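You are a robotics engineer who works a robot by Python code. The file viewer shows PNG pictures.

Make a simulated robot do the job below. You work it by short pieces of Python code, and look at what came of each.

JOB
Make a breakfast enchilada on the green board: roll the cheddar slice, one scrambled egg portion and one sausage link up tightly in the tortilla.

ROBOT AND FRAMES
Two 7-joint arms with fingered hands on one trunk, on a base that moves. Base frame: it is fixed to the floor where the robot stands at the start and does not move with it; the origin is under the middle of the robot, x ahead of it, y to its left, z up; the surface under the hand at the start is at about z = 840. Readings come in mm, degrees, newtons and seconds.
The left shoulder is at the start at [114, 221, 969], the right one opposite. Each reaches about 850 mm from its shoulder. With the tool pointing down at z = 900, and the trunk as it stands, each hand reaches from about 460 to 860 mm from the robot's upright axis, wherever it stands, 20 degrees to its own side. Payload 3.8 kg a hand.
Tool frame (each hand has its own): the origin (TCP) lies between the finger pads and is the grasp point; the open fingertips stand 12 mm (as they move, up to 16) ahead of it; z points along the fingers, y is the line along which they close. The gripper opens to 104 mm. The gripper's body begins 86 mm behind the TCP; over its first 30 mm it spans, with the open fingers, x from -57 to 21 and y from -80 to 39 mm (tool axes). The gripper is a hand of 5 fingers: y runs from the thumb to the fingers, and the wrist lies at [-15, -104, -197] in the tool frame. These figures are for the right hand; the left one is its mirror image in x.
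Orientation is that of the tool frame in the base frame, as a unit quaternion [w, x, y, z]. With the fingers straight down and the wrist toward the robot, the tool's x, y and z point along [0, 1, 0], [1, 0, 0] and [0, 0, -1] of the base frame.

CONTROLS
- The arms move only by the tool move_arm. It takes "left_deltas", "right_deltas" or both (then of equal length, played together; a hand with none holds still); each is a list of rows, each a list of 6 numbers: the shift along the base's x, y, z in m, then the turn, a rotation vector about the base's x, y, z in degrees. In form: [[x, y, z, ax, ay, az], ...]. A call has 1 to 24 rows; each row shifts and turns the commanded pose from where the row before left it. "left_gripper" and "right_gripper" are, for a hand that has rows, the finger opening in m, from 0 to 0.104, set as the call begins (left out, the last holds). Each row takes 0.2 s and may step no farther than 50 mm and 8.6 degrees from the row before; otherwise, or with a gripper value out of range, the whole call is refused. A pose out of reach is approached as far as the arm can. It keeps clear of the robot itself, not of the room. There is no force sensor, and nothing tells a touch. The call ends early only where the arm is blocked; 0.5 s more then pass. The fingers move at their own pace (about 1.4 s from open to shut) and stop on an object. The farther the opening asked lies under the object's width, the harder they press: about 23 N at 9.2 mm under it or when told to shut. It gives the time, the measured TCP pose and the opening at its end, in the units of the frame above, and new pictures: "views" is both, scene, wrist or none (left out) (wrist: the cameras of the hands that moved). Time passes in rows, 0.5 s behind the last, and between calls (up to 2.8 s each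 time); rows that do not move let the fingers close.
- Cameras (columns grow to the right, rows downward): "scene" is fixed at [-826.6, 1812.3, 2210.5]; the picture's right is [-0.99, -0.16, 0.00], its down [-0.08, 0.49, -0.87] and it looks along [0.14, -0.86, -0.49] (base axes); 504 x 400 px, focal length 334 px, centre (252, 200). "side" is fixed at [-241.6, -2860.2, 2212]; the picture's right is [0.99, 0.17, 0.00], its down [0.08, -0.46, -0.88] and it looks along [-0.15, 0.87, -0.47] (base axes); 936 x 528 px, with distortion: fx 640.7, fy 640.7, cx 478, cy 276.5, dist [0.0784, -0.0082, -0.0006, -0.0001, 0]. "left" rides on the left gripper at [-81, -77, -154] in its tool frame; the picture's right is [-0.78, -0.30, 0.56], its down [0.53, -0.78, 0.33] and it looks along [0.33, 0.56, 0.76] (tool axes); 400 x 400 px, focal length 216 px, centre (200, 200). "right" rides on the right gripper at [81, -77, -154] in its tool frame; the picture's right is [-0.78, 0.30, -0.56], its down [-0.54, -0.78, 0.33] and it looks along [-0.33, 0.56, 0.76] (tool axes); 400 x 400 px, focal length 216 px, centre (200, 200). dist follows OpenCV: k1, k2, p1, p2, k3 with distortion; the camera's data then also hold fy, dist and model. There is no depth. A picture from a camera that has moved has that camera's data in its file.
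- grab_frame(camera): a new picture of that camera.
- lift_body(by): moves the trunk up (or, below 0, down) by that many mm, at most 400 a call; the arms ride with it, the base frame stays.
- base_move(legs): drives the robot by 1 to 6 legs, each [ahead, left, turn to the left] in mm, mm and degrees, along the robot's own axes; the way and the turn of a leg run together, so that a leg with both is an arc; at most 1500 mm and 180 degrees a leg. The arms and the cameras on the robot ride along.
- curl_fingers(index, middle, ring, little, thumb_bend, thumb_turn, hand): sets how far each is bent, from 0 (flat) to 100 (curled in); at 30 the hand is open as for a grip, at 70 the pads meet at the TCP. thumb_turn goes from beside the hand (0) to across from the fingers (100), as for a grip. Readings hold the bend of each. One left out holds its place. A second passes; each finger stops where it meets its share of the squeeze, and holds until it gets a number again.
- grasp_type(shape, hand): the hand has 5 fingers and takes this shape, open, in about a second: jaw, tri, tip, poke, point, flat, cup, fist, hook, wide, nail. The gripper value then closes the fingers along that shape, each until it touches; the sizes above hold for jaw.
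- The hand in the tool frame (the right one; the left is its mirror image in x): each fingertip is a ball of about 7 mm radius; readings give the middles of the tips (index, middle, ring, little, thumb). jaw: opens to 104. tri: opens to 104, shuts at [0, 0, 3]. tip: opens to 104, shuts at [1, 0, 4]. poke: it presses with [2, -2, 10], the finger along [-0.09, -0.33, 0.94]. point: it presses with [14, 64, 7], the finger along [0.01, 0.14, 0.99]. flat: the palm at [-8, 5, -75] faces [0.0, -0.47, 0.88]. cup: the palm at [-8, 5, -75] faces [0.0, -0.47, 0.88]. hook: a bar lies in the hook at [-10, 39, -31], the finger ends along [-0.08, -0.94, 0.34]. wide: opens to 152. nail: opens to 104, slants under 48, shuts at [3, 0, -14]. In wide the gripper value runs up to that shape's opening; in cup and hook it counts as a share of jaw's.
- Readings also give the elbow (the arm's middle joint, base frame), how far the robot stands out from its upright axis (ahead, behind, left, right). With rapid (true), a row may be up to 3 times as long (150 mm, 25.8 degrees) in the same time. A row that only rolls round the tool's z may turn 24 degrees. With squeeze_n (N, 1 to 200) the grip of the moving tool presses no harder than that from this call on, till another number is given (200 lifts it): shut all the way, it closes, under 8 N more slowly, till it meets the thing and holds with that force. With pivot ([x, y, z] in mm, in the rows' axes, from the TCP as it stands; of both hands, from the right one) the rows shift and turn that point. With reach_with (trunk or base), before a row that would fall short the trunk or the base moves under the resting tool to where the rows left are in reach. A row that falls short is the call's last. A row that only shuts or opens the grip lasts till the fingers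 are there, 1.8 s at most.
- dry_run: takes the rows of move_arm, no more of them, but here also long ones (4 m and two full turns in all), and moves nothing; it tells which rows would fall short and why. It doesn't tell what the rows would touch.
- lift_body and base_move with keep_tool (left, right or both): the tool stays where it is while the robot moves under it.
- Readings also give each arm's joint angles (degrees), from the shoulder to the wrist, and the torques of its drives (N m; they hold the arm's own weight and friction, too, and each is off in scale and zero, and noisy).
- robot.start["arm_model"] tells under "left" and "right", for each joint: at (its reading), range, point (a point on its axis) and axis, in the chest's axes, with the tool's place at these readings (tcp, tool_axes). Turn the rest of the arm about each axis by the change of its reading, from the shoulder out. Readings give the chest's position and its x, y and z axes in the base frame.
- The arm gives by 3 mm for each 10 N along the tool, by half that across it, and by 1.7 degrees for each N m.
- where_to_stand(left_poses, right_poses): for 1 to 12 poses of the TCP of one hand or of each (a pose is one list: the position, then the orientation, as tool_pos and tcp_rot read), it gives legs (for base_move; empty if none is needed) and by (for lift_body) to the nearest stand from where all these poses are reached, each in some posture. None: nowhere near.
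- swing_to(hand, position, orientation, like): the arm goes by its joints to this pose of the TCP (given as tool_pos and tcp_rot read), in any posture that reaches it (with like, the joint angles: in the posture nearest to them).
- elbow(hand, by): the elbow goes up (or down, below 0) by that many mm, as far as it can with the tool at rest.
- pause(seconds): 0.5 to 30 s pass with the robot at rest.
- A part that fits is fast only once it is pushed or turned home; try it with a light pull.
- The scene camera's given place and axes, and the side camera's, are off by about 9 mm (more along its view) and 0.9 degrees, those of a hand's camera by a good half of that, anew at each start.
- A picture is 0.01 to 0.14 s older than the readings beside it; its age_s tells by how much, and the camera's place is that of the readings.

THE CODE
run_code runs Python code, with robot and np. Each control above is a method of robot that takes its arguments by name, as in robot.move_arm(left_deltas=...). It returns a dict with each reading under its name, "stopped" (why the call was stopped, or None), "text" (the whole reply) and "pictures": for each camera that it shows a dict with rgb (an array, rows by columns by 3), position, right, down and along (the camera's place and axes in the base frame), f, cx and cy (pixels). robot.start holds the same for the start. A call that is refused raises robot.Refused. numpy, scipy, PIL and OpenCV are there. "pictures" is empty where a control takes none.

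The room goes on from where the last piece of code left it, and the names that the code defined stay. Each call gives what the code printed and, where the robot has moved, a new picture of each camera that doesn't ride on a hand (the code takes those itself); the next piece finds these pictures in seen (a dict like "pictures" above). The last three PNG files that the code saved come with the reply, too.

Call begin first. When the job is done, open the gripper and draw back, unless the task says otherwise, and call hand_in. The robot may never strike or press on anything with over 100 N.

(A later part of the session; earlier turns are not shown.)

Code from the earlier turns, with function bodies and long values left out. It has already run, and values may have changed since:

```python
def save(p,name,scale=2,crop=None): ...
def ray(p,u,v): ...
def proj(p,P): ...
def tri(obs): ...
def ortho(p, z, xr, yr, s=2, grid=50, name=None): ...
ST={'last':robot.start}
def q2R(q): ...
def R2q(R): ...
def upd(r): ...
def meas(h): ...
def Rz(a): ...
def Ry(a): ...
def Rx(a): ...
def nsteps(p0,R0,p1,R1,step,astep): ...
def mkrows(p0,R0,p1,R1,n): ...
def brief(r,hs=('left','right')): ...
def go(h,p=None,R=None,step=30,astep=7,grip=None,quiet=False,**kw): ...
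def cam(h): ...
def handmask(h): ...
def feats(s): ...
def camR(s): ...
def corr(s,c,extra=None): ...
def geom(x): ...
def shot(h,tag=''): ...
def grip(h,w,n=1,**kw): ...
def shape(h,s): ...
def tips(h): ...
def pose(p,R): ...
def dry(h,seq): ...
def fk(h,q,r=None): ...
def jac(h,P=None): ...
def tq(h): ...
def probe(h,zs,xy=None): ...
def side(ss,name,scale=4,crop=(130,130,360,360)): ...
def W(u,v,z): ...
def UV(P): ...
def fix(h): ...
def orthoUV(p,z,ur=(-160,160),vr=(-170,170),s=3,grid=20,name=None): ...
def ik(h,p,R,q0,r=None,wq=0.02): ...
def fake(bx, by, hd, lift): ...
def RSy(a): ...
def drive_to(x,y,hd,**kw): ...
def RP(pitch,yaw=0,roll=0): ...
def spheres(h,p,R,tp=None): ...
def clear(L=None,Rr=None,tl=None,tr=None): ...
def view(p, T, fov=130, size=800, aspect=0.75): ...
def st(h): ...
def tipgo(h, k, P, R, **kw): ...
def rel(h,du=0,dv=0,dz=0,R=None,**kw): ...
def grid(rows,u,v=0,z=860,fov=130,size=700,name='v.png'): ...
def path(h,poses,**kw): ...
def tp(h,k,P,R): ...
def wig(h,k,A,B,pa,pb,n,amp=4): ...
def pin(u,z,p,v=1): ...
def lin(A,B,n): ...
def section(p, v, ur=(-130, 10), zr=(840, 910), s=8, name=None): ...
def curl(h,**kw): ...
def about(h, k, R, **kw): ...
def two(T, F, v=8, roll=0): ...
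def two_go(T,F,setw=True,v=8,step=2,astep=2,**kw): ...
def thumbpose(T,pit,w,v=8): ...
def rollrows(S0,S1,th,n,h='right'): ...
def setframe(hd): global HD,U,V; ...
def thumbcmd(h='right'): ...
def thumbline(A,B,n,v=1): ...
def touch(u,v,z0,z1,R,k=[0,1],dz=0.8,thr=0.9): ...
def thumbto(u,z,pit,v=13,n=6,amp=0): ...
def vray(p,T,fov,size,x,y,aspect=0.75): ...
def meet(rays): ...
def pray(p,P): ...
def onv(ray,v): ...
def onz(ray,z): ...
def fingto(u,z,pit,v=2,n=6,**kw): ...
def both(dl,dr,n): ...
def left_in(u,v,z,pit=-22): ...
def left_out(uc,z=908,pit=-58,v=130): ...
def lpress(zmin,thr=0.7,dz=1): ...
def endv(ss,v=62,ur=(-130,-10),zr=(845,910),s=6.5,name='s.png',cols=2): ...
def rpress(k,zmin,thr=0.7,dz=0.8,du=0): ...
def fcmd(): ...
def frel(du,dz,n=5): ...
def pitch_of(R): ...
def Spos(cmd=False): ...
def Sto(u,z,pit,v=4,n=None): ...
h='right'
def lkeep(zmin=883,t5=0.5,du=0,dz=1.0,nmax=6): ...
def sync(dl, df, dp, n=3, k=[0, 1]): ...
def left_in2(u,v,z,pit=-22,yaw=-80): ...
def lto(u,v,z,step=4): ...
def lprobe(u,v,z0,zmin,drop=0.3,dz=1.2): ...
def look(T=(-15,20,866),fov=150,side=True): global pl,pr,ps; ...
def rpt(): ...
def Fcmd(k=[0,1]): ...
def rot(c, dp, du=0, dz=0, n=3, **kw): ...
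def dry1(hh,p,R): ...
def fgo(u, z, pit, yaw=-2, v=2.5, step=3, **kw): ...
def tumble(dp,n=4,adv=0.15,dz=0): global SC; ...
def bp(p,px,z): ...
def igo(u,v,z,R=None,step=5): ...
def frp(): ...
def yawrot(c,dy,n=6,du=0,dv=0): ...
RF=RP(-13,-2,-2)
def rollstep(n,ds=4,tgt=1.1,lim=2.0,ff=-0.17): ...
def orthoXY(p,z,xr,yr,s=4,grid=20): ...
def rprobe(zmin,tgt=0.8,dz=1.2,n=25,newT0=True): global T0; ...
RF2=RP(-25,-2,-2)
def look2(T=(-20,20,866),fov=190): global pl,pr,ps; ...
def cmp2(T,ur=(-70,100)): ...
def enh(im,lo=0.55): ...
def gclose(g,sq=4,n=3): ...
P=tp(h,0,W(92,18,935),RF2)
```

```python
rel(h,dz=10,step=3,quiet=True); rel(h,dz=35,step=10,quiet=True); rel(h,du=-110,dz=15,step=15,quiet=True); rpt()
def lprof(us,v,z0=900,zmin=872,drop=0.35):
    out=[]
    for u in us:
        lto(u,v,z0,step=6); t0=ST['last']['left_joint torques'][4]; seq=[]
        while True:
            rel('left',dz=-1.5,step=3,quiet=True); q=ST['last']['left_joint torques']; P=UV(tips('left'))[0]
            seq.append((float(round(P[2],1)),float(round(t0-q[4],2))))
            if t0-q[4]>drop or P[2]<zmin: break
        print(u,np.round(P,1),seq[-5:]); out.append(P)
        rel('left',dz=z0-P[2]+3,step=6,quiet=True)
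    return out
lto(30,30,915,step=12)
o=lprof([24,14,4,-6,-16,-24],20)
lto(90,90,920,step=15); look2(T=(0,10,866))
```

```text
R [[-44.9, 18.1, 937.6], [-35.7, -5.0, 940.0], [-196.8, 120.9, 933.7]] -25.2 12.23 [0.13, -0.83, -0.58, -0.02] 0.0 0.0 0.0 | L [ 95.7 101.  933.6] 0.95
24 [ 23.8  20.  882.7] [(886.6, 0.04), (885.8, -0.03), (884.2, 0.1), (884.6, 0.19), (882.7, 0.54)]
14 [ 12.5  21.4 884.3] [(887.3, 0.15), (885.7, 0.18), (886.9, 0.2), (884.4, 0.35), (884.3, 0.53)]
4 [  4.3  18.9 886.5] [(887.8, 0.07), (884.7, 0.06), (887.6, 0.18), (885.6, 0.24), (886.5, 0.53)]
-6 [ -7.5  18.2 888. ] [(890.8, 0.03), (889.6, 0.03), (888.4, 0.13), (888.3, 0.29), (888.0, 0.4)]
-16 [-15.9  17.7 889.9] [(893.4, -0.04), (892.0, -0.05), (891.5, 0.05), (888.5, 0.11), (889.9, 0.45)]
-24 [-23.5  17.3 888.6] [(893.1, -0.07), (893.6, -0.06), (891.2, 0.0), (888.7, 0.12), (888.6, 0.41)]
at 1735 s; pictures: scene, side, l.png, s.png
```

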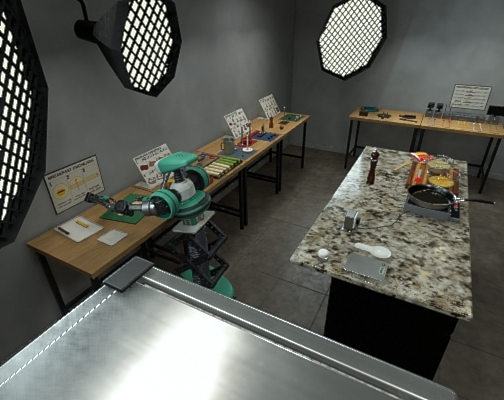

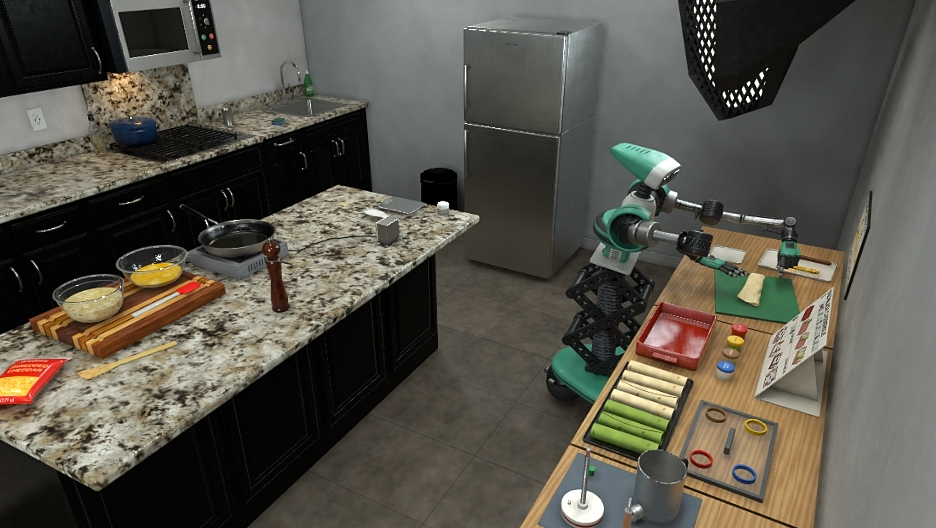

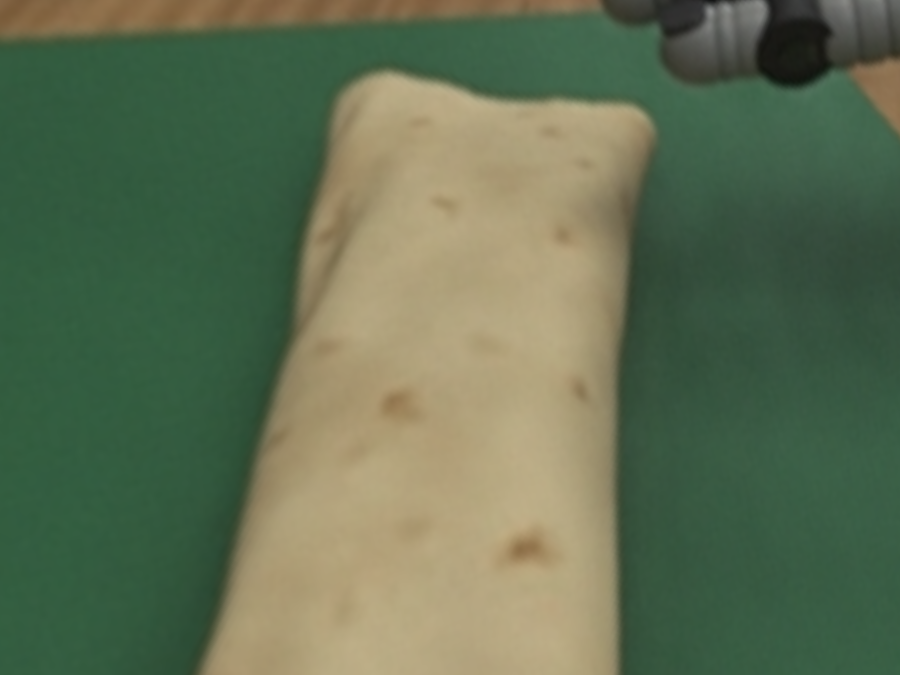

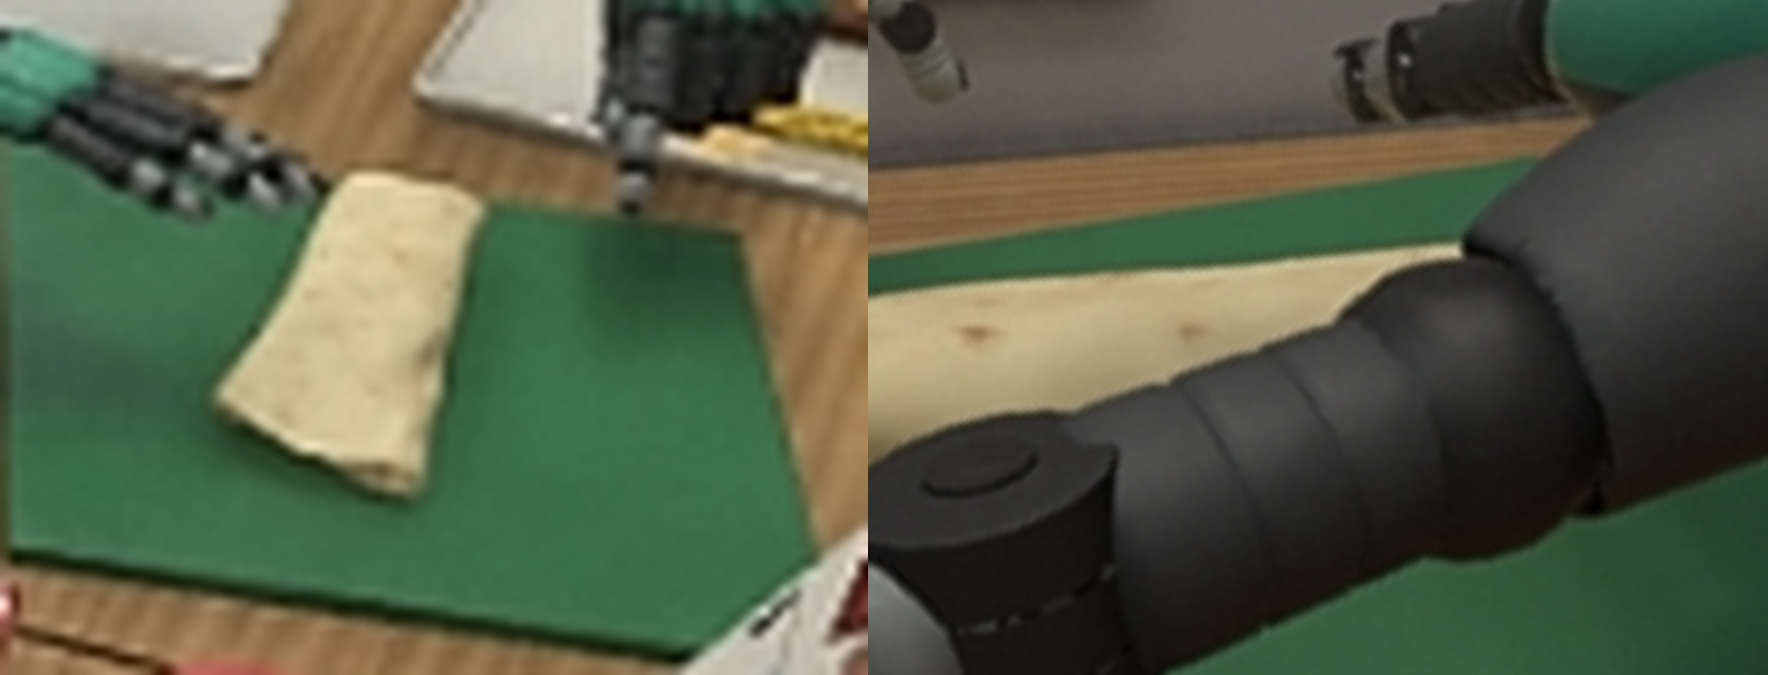

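```python
igo(52,20,915,RF,step=12); igo(52,20,880,RF,step=8); rpt()
rprobe(861.5,0.8,dz=1.5)
look2(T=(0,10,866))
rollstep(4,ds=-4,tgt=0.8,ff=-0.25); cmp2((0,10,866),ur=(-90,80))
```

```text
R [[52.7, 21.8, 881.4], [62.1, -1.3, 881.6], [-96.0, 125.3, 910.1]] -13.1 14.34 [-0.62, -0.88, -0.49, 0.04] 0.0 0.0 0.0 | L [ 88.8  90.7 919.3] 1.02
[ 52.   22.2 879. ] 877.9 -0.01 [-0.44, 0.04] L [ 88.5  90.5 919.5] 0.97
[ 51.9  21.8 877.4] 876.4 -0.06 [-0.32, 0.05] L [ 88.5  90.6 919.6] 0.98
[ 53.1  20.3 875.7] 874.9 0.0 [-0.42, 0.06] L [ 88.7  90.6 919.4] 1.0
[ 52.1  22.6 875.1] 873.4 0.16 [-0.33, -0.01] L [ 88.7  90.6 919.5] 0.98
[ 53.2  22.1 872.4] 871.9 0.4 [-0.32, 0.13] L [ 88.5  90.6 919.6] 0.99
[ 52.8  22.2 872.6] 870.4 0.63 [0.0, 0.08] L [ 88.4  90.5 919.6] 0.97
[ 53.2  21.6 873.8] 870.6 0.92 [-0.01, 0.06] L [ 88.3  90.4 919.7] 0.95
[ 50.1  21.6 873.8] cmdz 871.8 d5 1.17 [-0.07, 0.03] -13.5
[ 46.3  21.4 874.5] cmdz 873.7 d5 0.82 [-0.14, 0.03] -13.3
[ 41.5  20.9 876.3] cmdz 874.7 d5 0.54 [-0.27, 0.07] -13.2
[ 35.8  20.3 874.9] cmdz 874.0 d5 0.57 [-0.22, 0.09] -13.2
at 1747 s; pictures: scene, side, l.png, s.png, a.png
```

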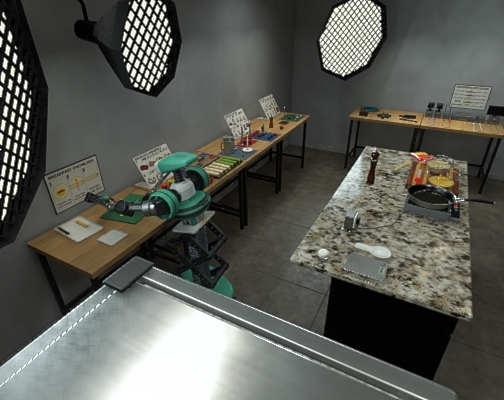

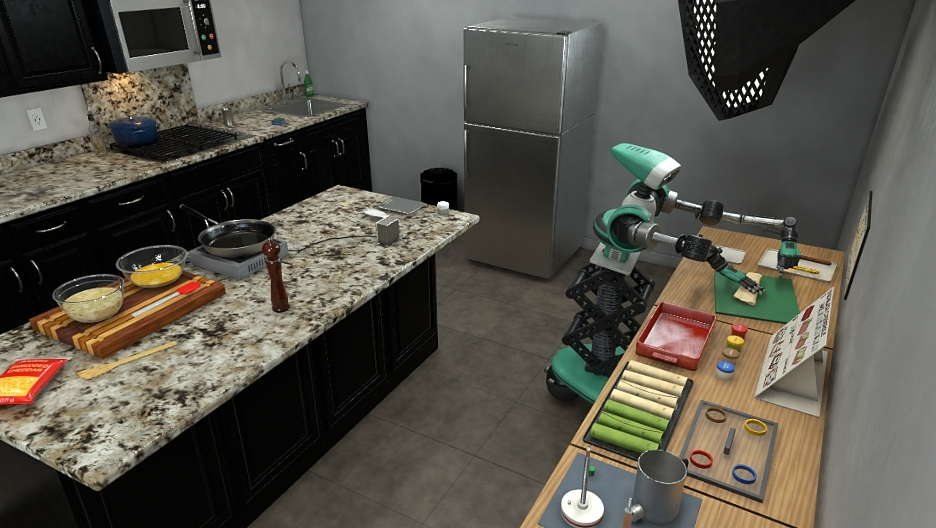

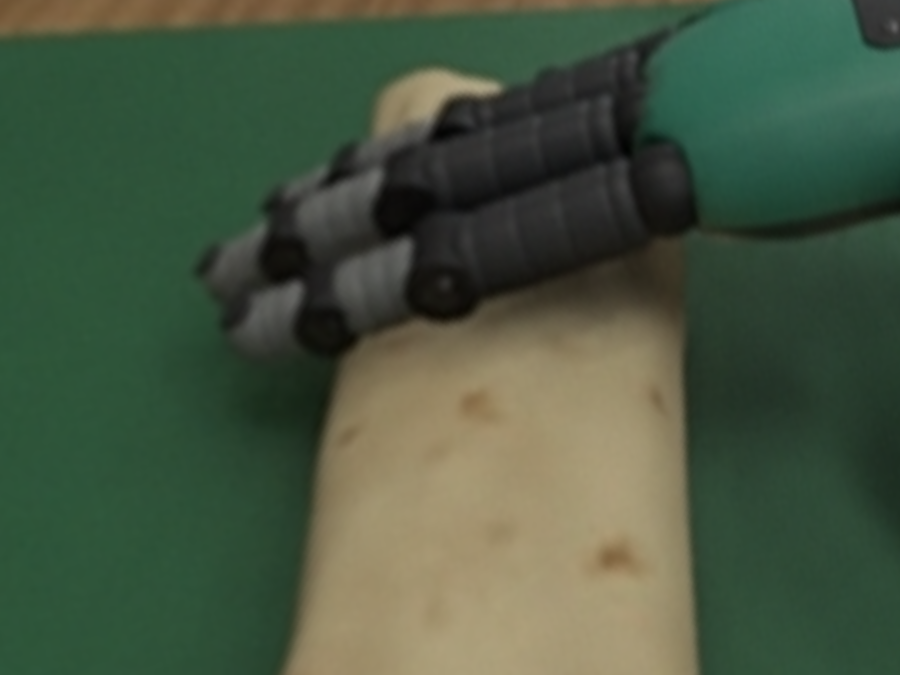

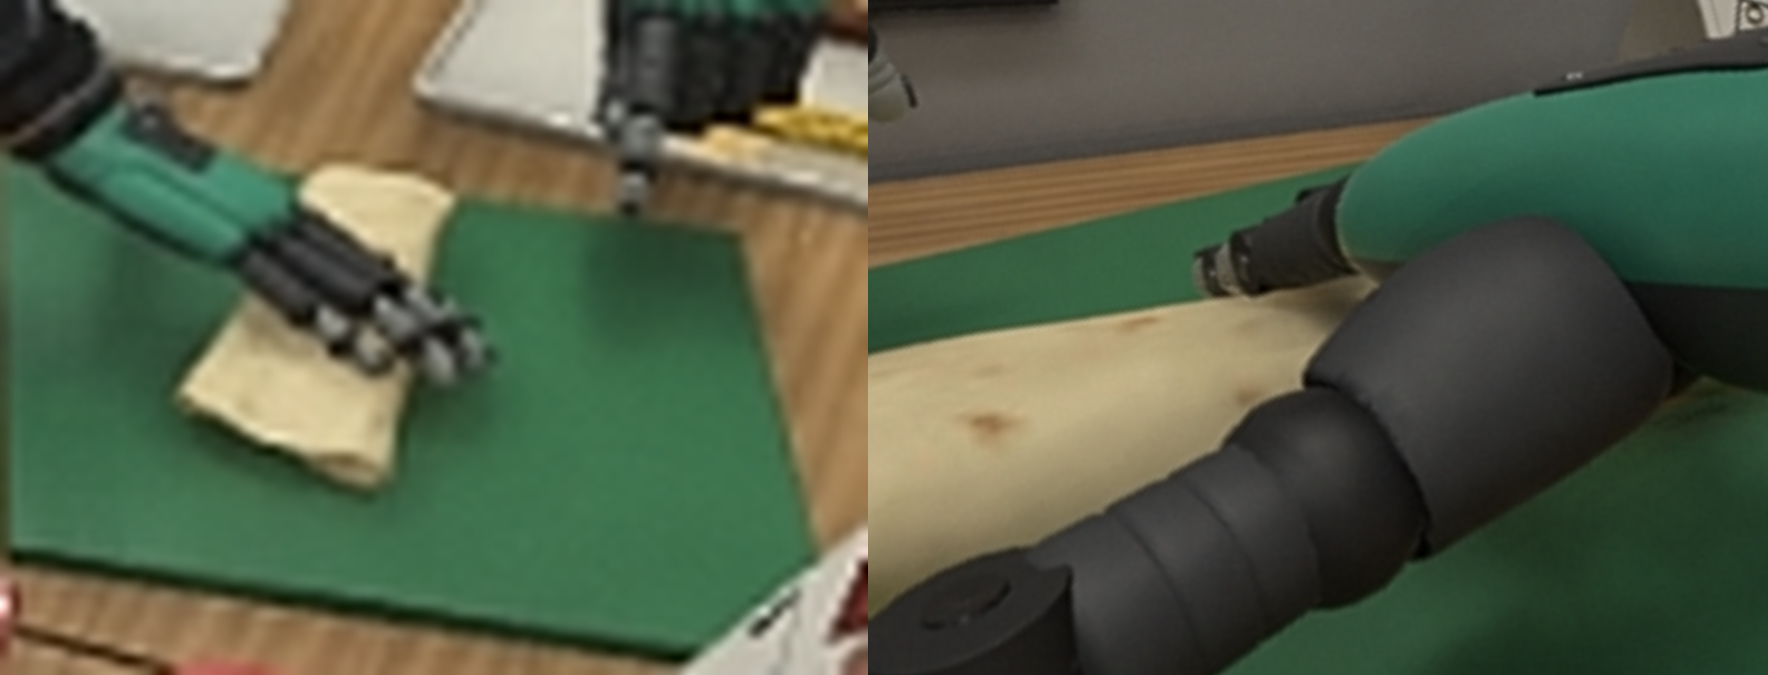

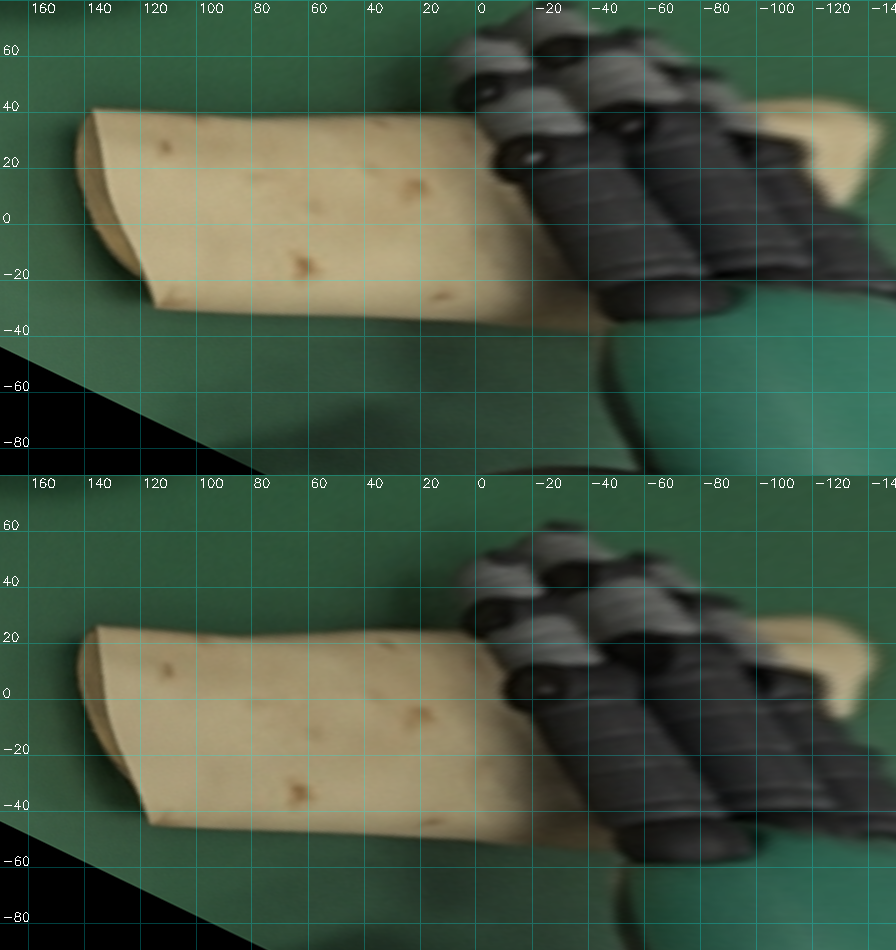

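```python
rel(h,dz=10,step=3,quiet=True); rel(h,dz=25,step=8,quiet=True)
print(ST['last']['right_fingertips'],ST['last']['right_bend'])
upd(robot.move_arm(right_deltas=[[0]*6],squeeze_n=25))
curl(h,index=6,middle=6,ring=6,little=4); print(ST['last']['right_fingertips'],ST['last']['right_bend'])
curl(h,index=1,middle=1,ring=1,little=0); print(ST['last']['right_fingertips'],ST['last']['right_bend'])
upd(robot.move_arm(right_deltas=[[0]*6],squeeze_n=12))
print(np.round(UV(tips(h)),1))
```

```text
[[10.7, 96.0, -23.8], [-11.0, 106.3, -20.9], [-33.7, 97.5, -23.7], [-54.9, 74.1, -33.7], [107.3, -45.6, -89.9]] [0.0, 0.0, 0.0, 2.0, 0.0, 3.0]
[[11.2, 91.3, -18.0], [-10.1, 99.4, -12.1], [-32.3, 90.8, -17.8], [-55.2, 75.7, -35.4], [107.3, -45.6, -89.9]] [4.0, 5.0, 6.0, 0.0, 0.0, 3.0]
[[10.7, 94.5, -24.3], [-10.4, 104.7, -17.8], [-33.9, 95.5, -21.5], [-54.5, 76.9, -38.4], [107.3, -45.6, -89.9]] [1.0, 1.0, 1.0, 0.0, 0.0, 3.0]
[[ 3.420e+01  2.120e+01  9.095e+02]
 [ 4.470e+01 -5.000e-01  9.062e+02]
 [ 3.400e+01 -2.350e+01  9.085e+02]
 [ 1.050e+01 -4.290e+01  9.189e+02]
 [-1.131e+02  1.248e+02  9.385e+02]]
at 1753 s; pictures: scene, side
```

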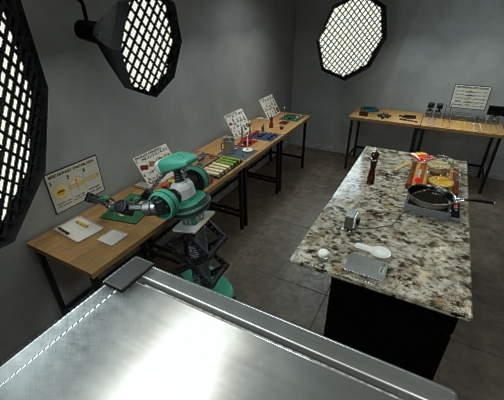

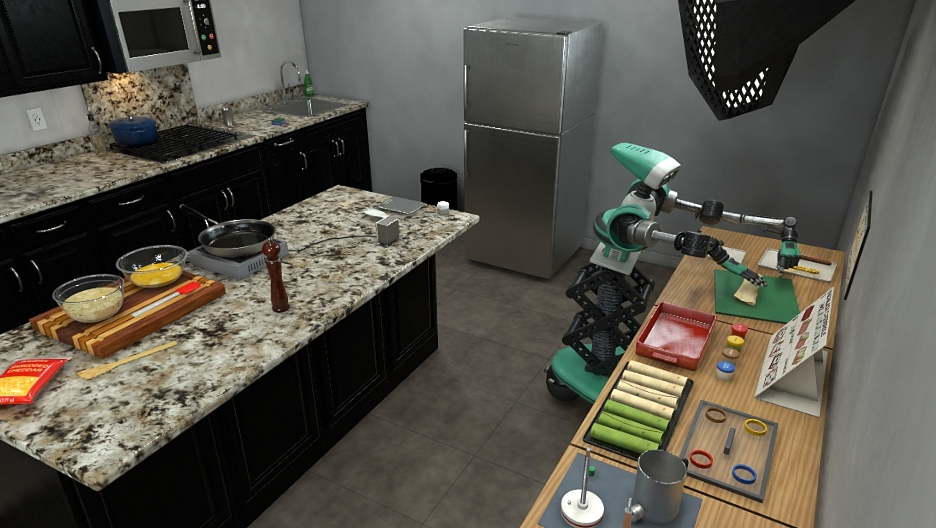

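```python
igo(-27,20,905,RF2,step=10); igo(-27,20,897,RF2); rpt()
rprobe(880,0.8,dz=1.2)
look2(T=(-15,10,866))
rollstep(3,ds=-4,tgt=0.9,ff=0.0); cmp2((-15,10,866),ur=(-100,70))
```

```text
R [[-27.6, 20.3, 896.0], [-16.6, -1.4, 895.1], [-177.6, 124.0, 892.7]] -25.1 12.68 [0.59, -0.92, -0.66, 0.08] 1.0 1.0 0.0 | L [ 88.8  90.4 919.3] 0.96
[-27.9  21.1 896.7] 895.4 -0.03 [-0.7, 0.08] L [ 88.6  90.6 919.5] 0.99
[-27.7  21.  896.3] 894.2 -0.03 [-0.62, 0.04] L [ 88.6  90.6 919.5] 0.98
[-27.1  21.3 893.6] 893.1 0.01 [-0.6, 0.01] L [ 88.6  90.6 919.5] 0.96
[-25.9  20.8 892.8] 891.9 0.04 [-0.72, 0.07] L [ 88.5  90.6 919.5] 0.99
[-26.1  21.2 890.8] 890.7 0.14 [-0.69, 0.06] L [ 88.5  90.6 919.5] 0.99
[-26.4  18.7 892.5] 891.4 0.21 [-0.61, 0.06] L [ 88.4  90.6 919.6] 0.96
[-25.6  20.4 890.8] 890.0 0.39 [-0.49, 0.02] L [ 88.3  90.5 919.7] 0.98
[-26.2  20.2 890.3] 888.8 0.57 [-0.28, 0.03] L [ 87.1  89.8 920. ] 0.97
[-27.3  19.3 889.9] 888.3 0.64 [-0.17, 0.01] L [ 87.1  89.8 920.1] 0.98
[-27.   19.6 889.5] 887.1 0.93 [-0.13, 0.04] L [ 87.   89.9 920.1] 0.99
[-29.9  19.7 891.5] cmdz 887.6 d5 1.13 [0.07, -0.08] -26.0
[-34.5  22.7 890. ] cmdz 888.0 d5 1.06 [-0.15, 0.04] -25.6
[-38.7  21.5 889.9] cmdz 888.3 d5 0.95 [-0.2, 0.01] -25.6
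at 1763 s; pictures: scene, side, l.png, s.png, a.png
```

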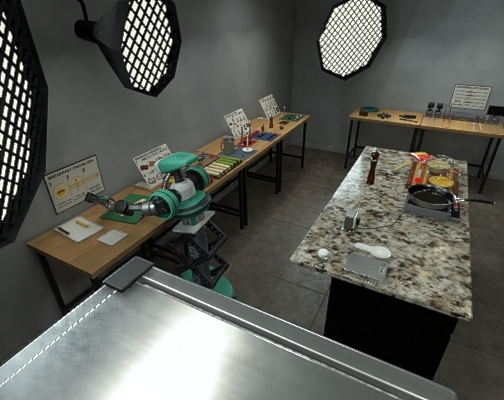

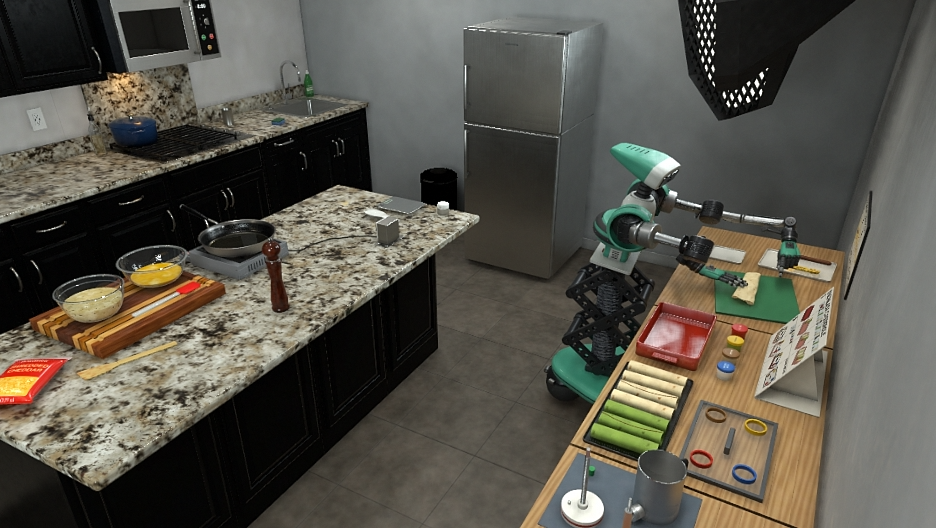

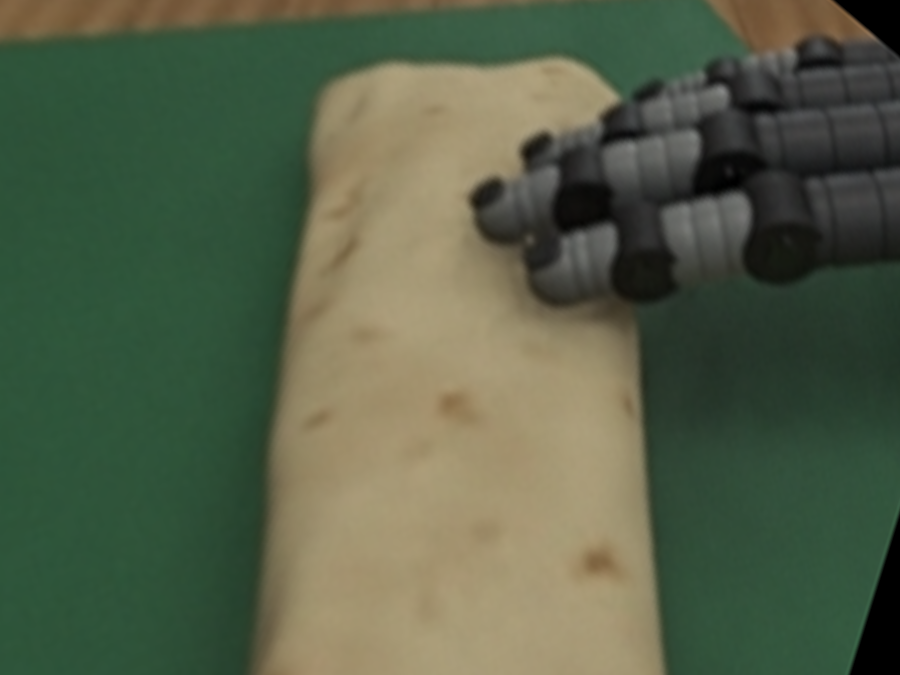

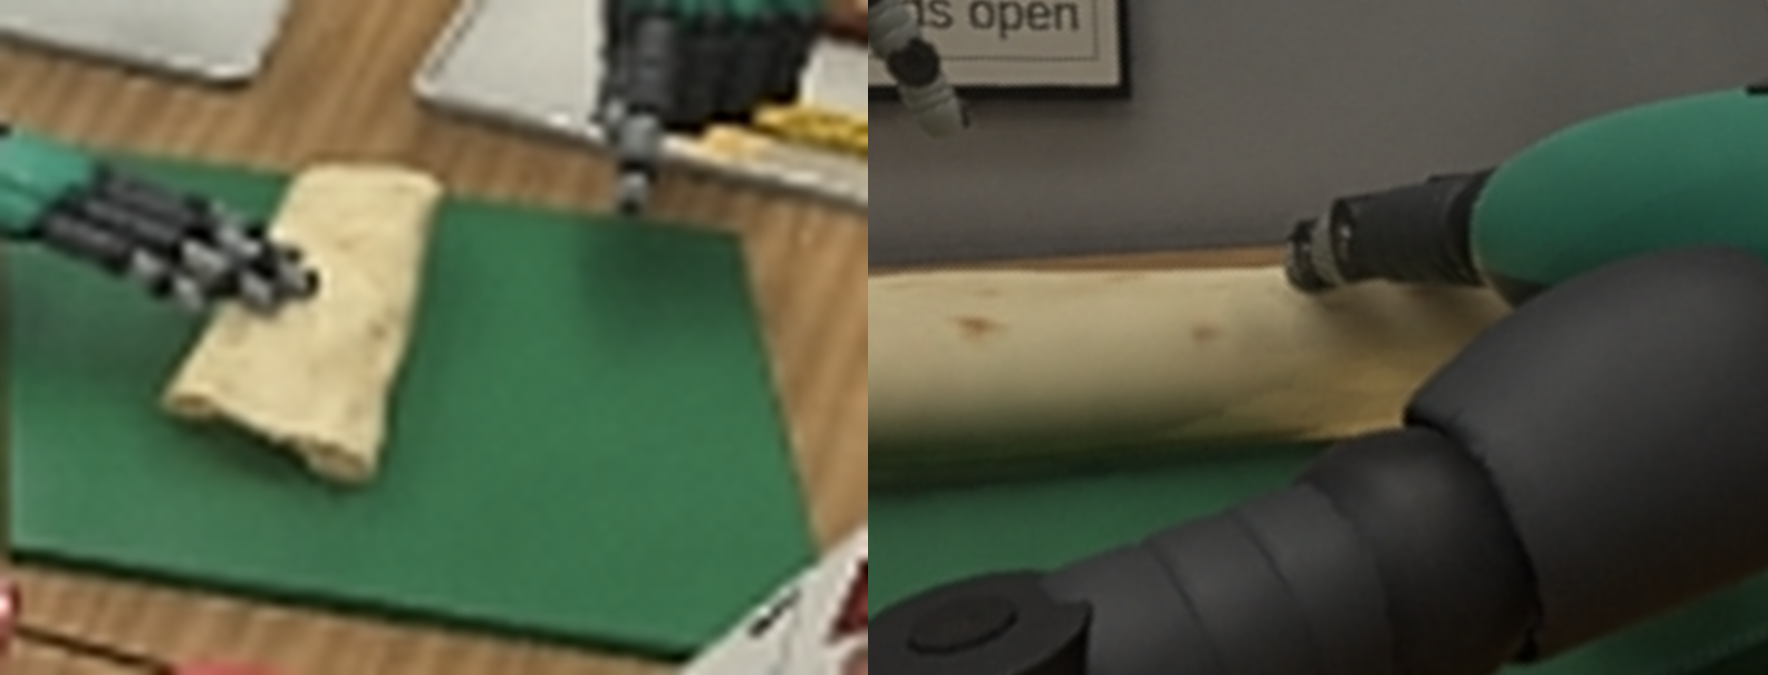

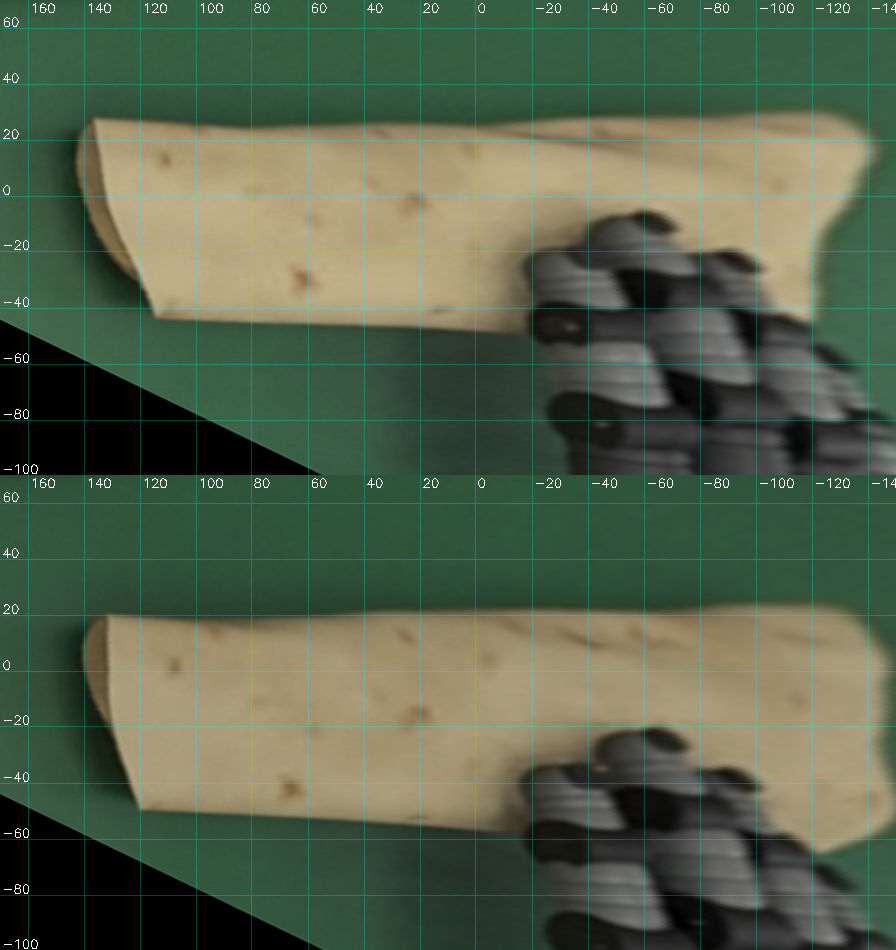

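```python
rollstep(2,ds=-4,tgt=0.9,ff=0.1); look2(T=(-20,10,866))
for i in range(3): rel(h,dz=3,step=1,quiet=True)
rel(h,dz=8,step=3,quiet=True); upd(robot.pause(seconds=1)); rpt()
cmp2((-20,10,866),ur=(-100,70))
```

```text
[-43.9  22.3 889.4] cmdz 888.0 d5 0.93 [-0.06, -0.01] -25.6
[-47.7  20.8 890.2] cmdz 887.6 d5 0.76 [-0.34, 0.02] -25.6
R [[-45.5, 21.7, 901.3], [-34.9, -1.5, 900.5], [-196.6, 124.8, 897.8]] -25.1 12.32 [0.87, -0.86, -0.72, 0.03] 0.0 1.0 0.0 | L [ 87.5  90.  919.8] 0.96
at 1771 s; pictures: scene, side, l.png, s.png, a.png
```

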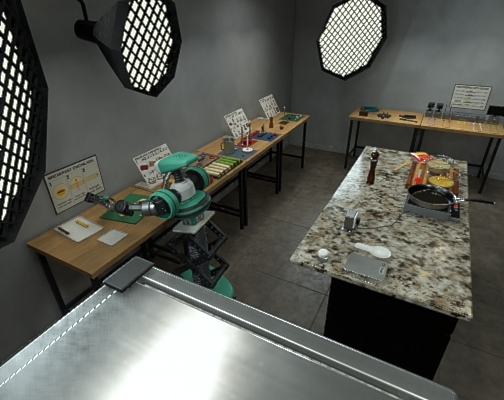

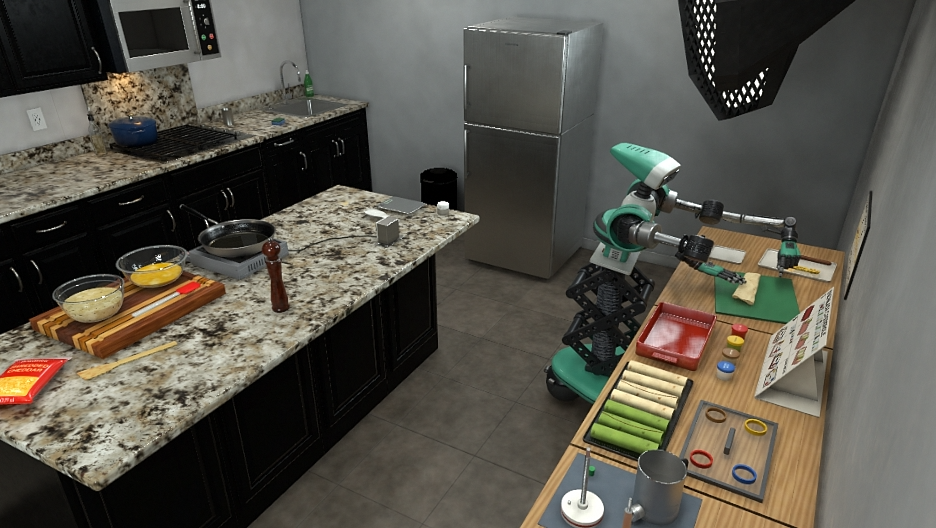

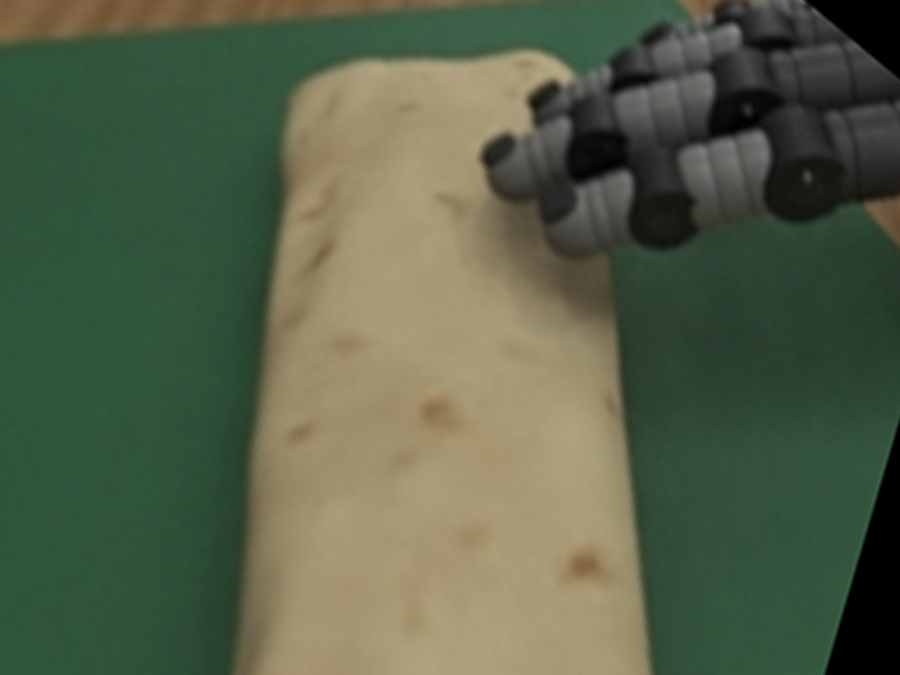

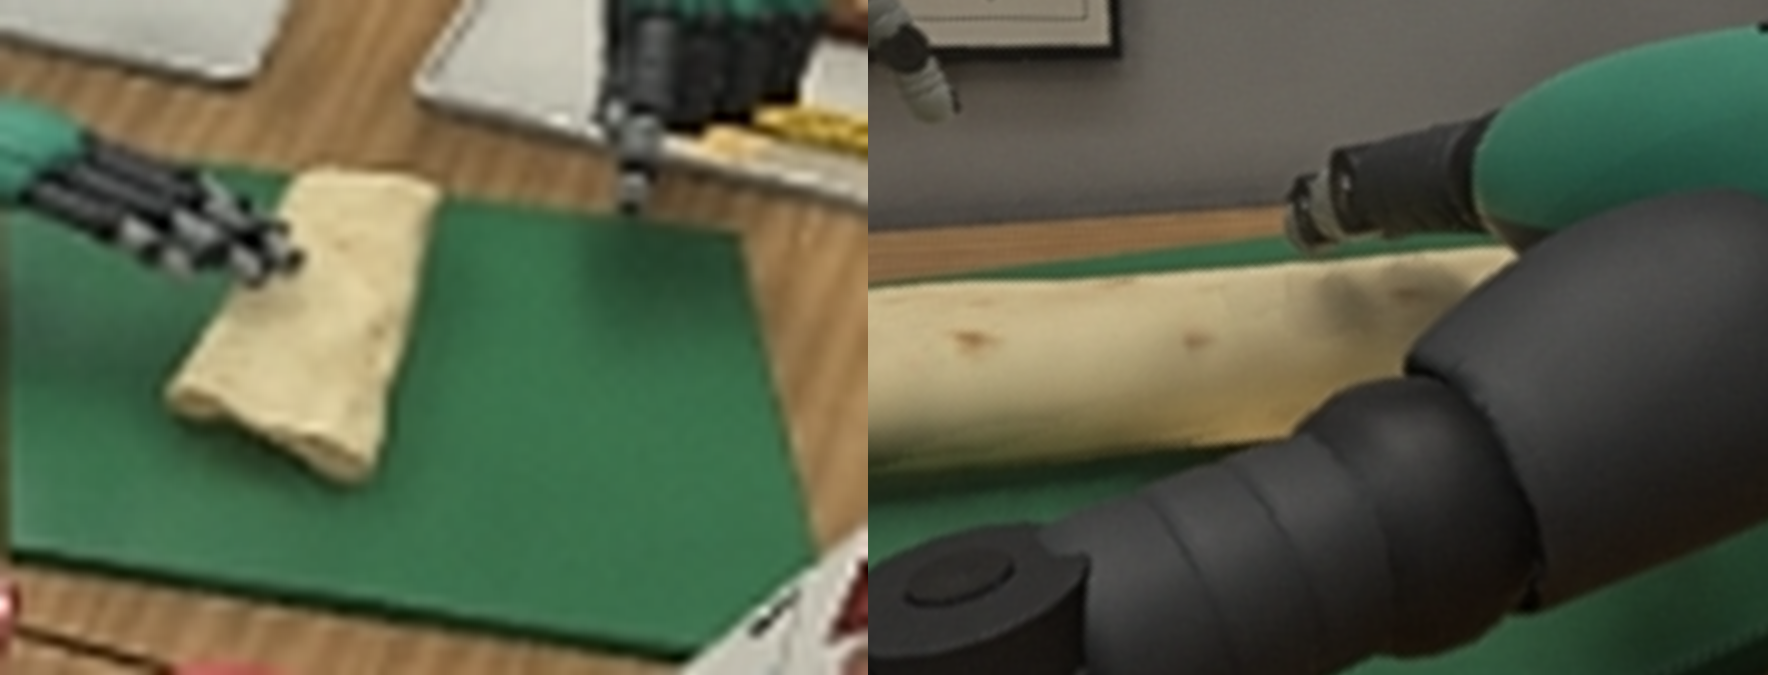

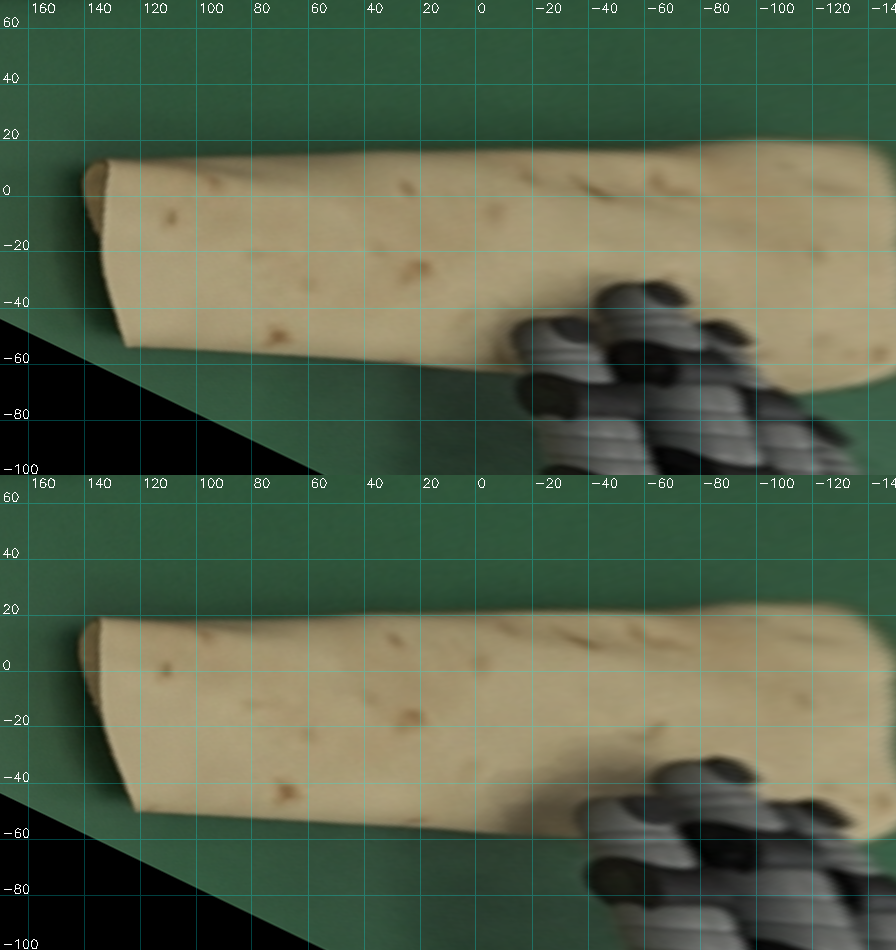

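```python
igo(-45,25,910,RF2); igo(-2,28,900,RF,step=8); igo(-2,28,892,RF); rpt()
rprobe(874,0.7,dz=1.2)
look2(T=(-15,10,866))
rollstep(4,ds=5,tgt=0.7,ff=0.0); cmp2((0,10,866),ur=(-80,90))
```

```text
R [[0.3, 28.5, 892.8], [10.5, 5.3, 889.7], [-148.2, 131.5, 921.0]] -13.1 13.26 [0.19, -0.95, -0.42, 0.05] 1.0 1.0 0.0 | L [ 87.5  90.2 919.8] 0.98
[ -1.   30.7 890.7] 890.7 -0.03 [-0.47, 0.06] L [ 87.3  89.9 919.6] 0.97
[-2.000e-01  2.900e+01  8.881e+02] 889.5 -0.02 [-0.47, 0.08] L [ 87.6  89.9 919.8] 0.98
[ -1.1  29.2 887.7] 888.3 0.03 [-0.4, 0.06] L [ 87.2  89.9 919.8] 0.97
[ -1.2  29.3 887.5] 887.1 0.11 [-0.37, 0.03] L [ 87.3  89.8 919.8] 0.97
[ -0.9  29.4 886.7] 886.8 0.29 [-0.29, 0.02] L [ 87.2  89.9 919.9] 0.95
[ -0.9  30.1 886. ] 885.7 0.57 [-0.21, 0.04] L [ 87.1  90.  919.9] 0.96
[-6.000e-01  2.970e+01  8.857e+02] 884.5 0.6 [-0.16, 0.0] L [ 87.1  89.9 919.9] 1.0
[ -1.3  28.  887.3] 885.1 1.01 [-0.05, 0.02] L [ 87.1  90.  919.9] 0.98
[  4.2  27.6 887. ] cmdz 885.8 d5 0.91 [-0.26, -0.05] -13.3
[ 11.6  29.2 886.3] cmdz 884.9 d5 0.44 [-0.33, -0.03] -13.1
[ 15.1  28.5 884.4] cmdz 884.3 d5 0.38 [-0.28, -0.01] -13.0
[ 19.4  28.6 881.1] cmdz 881.8 d5 0.05 [-0.38, 0.02] -12.8
at 1783 s; pictures: scene, side, l.png, s.png, a.png
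```

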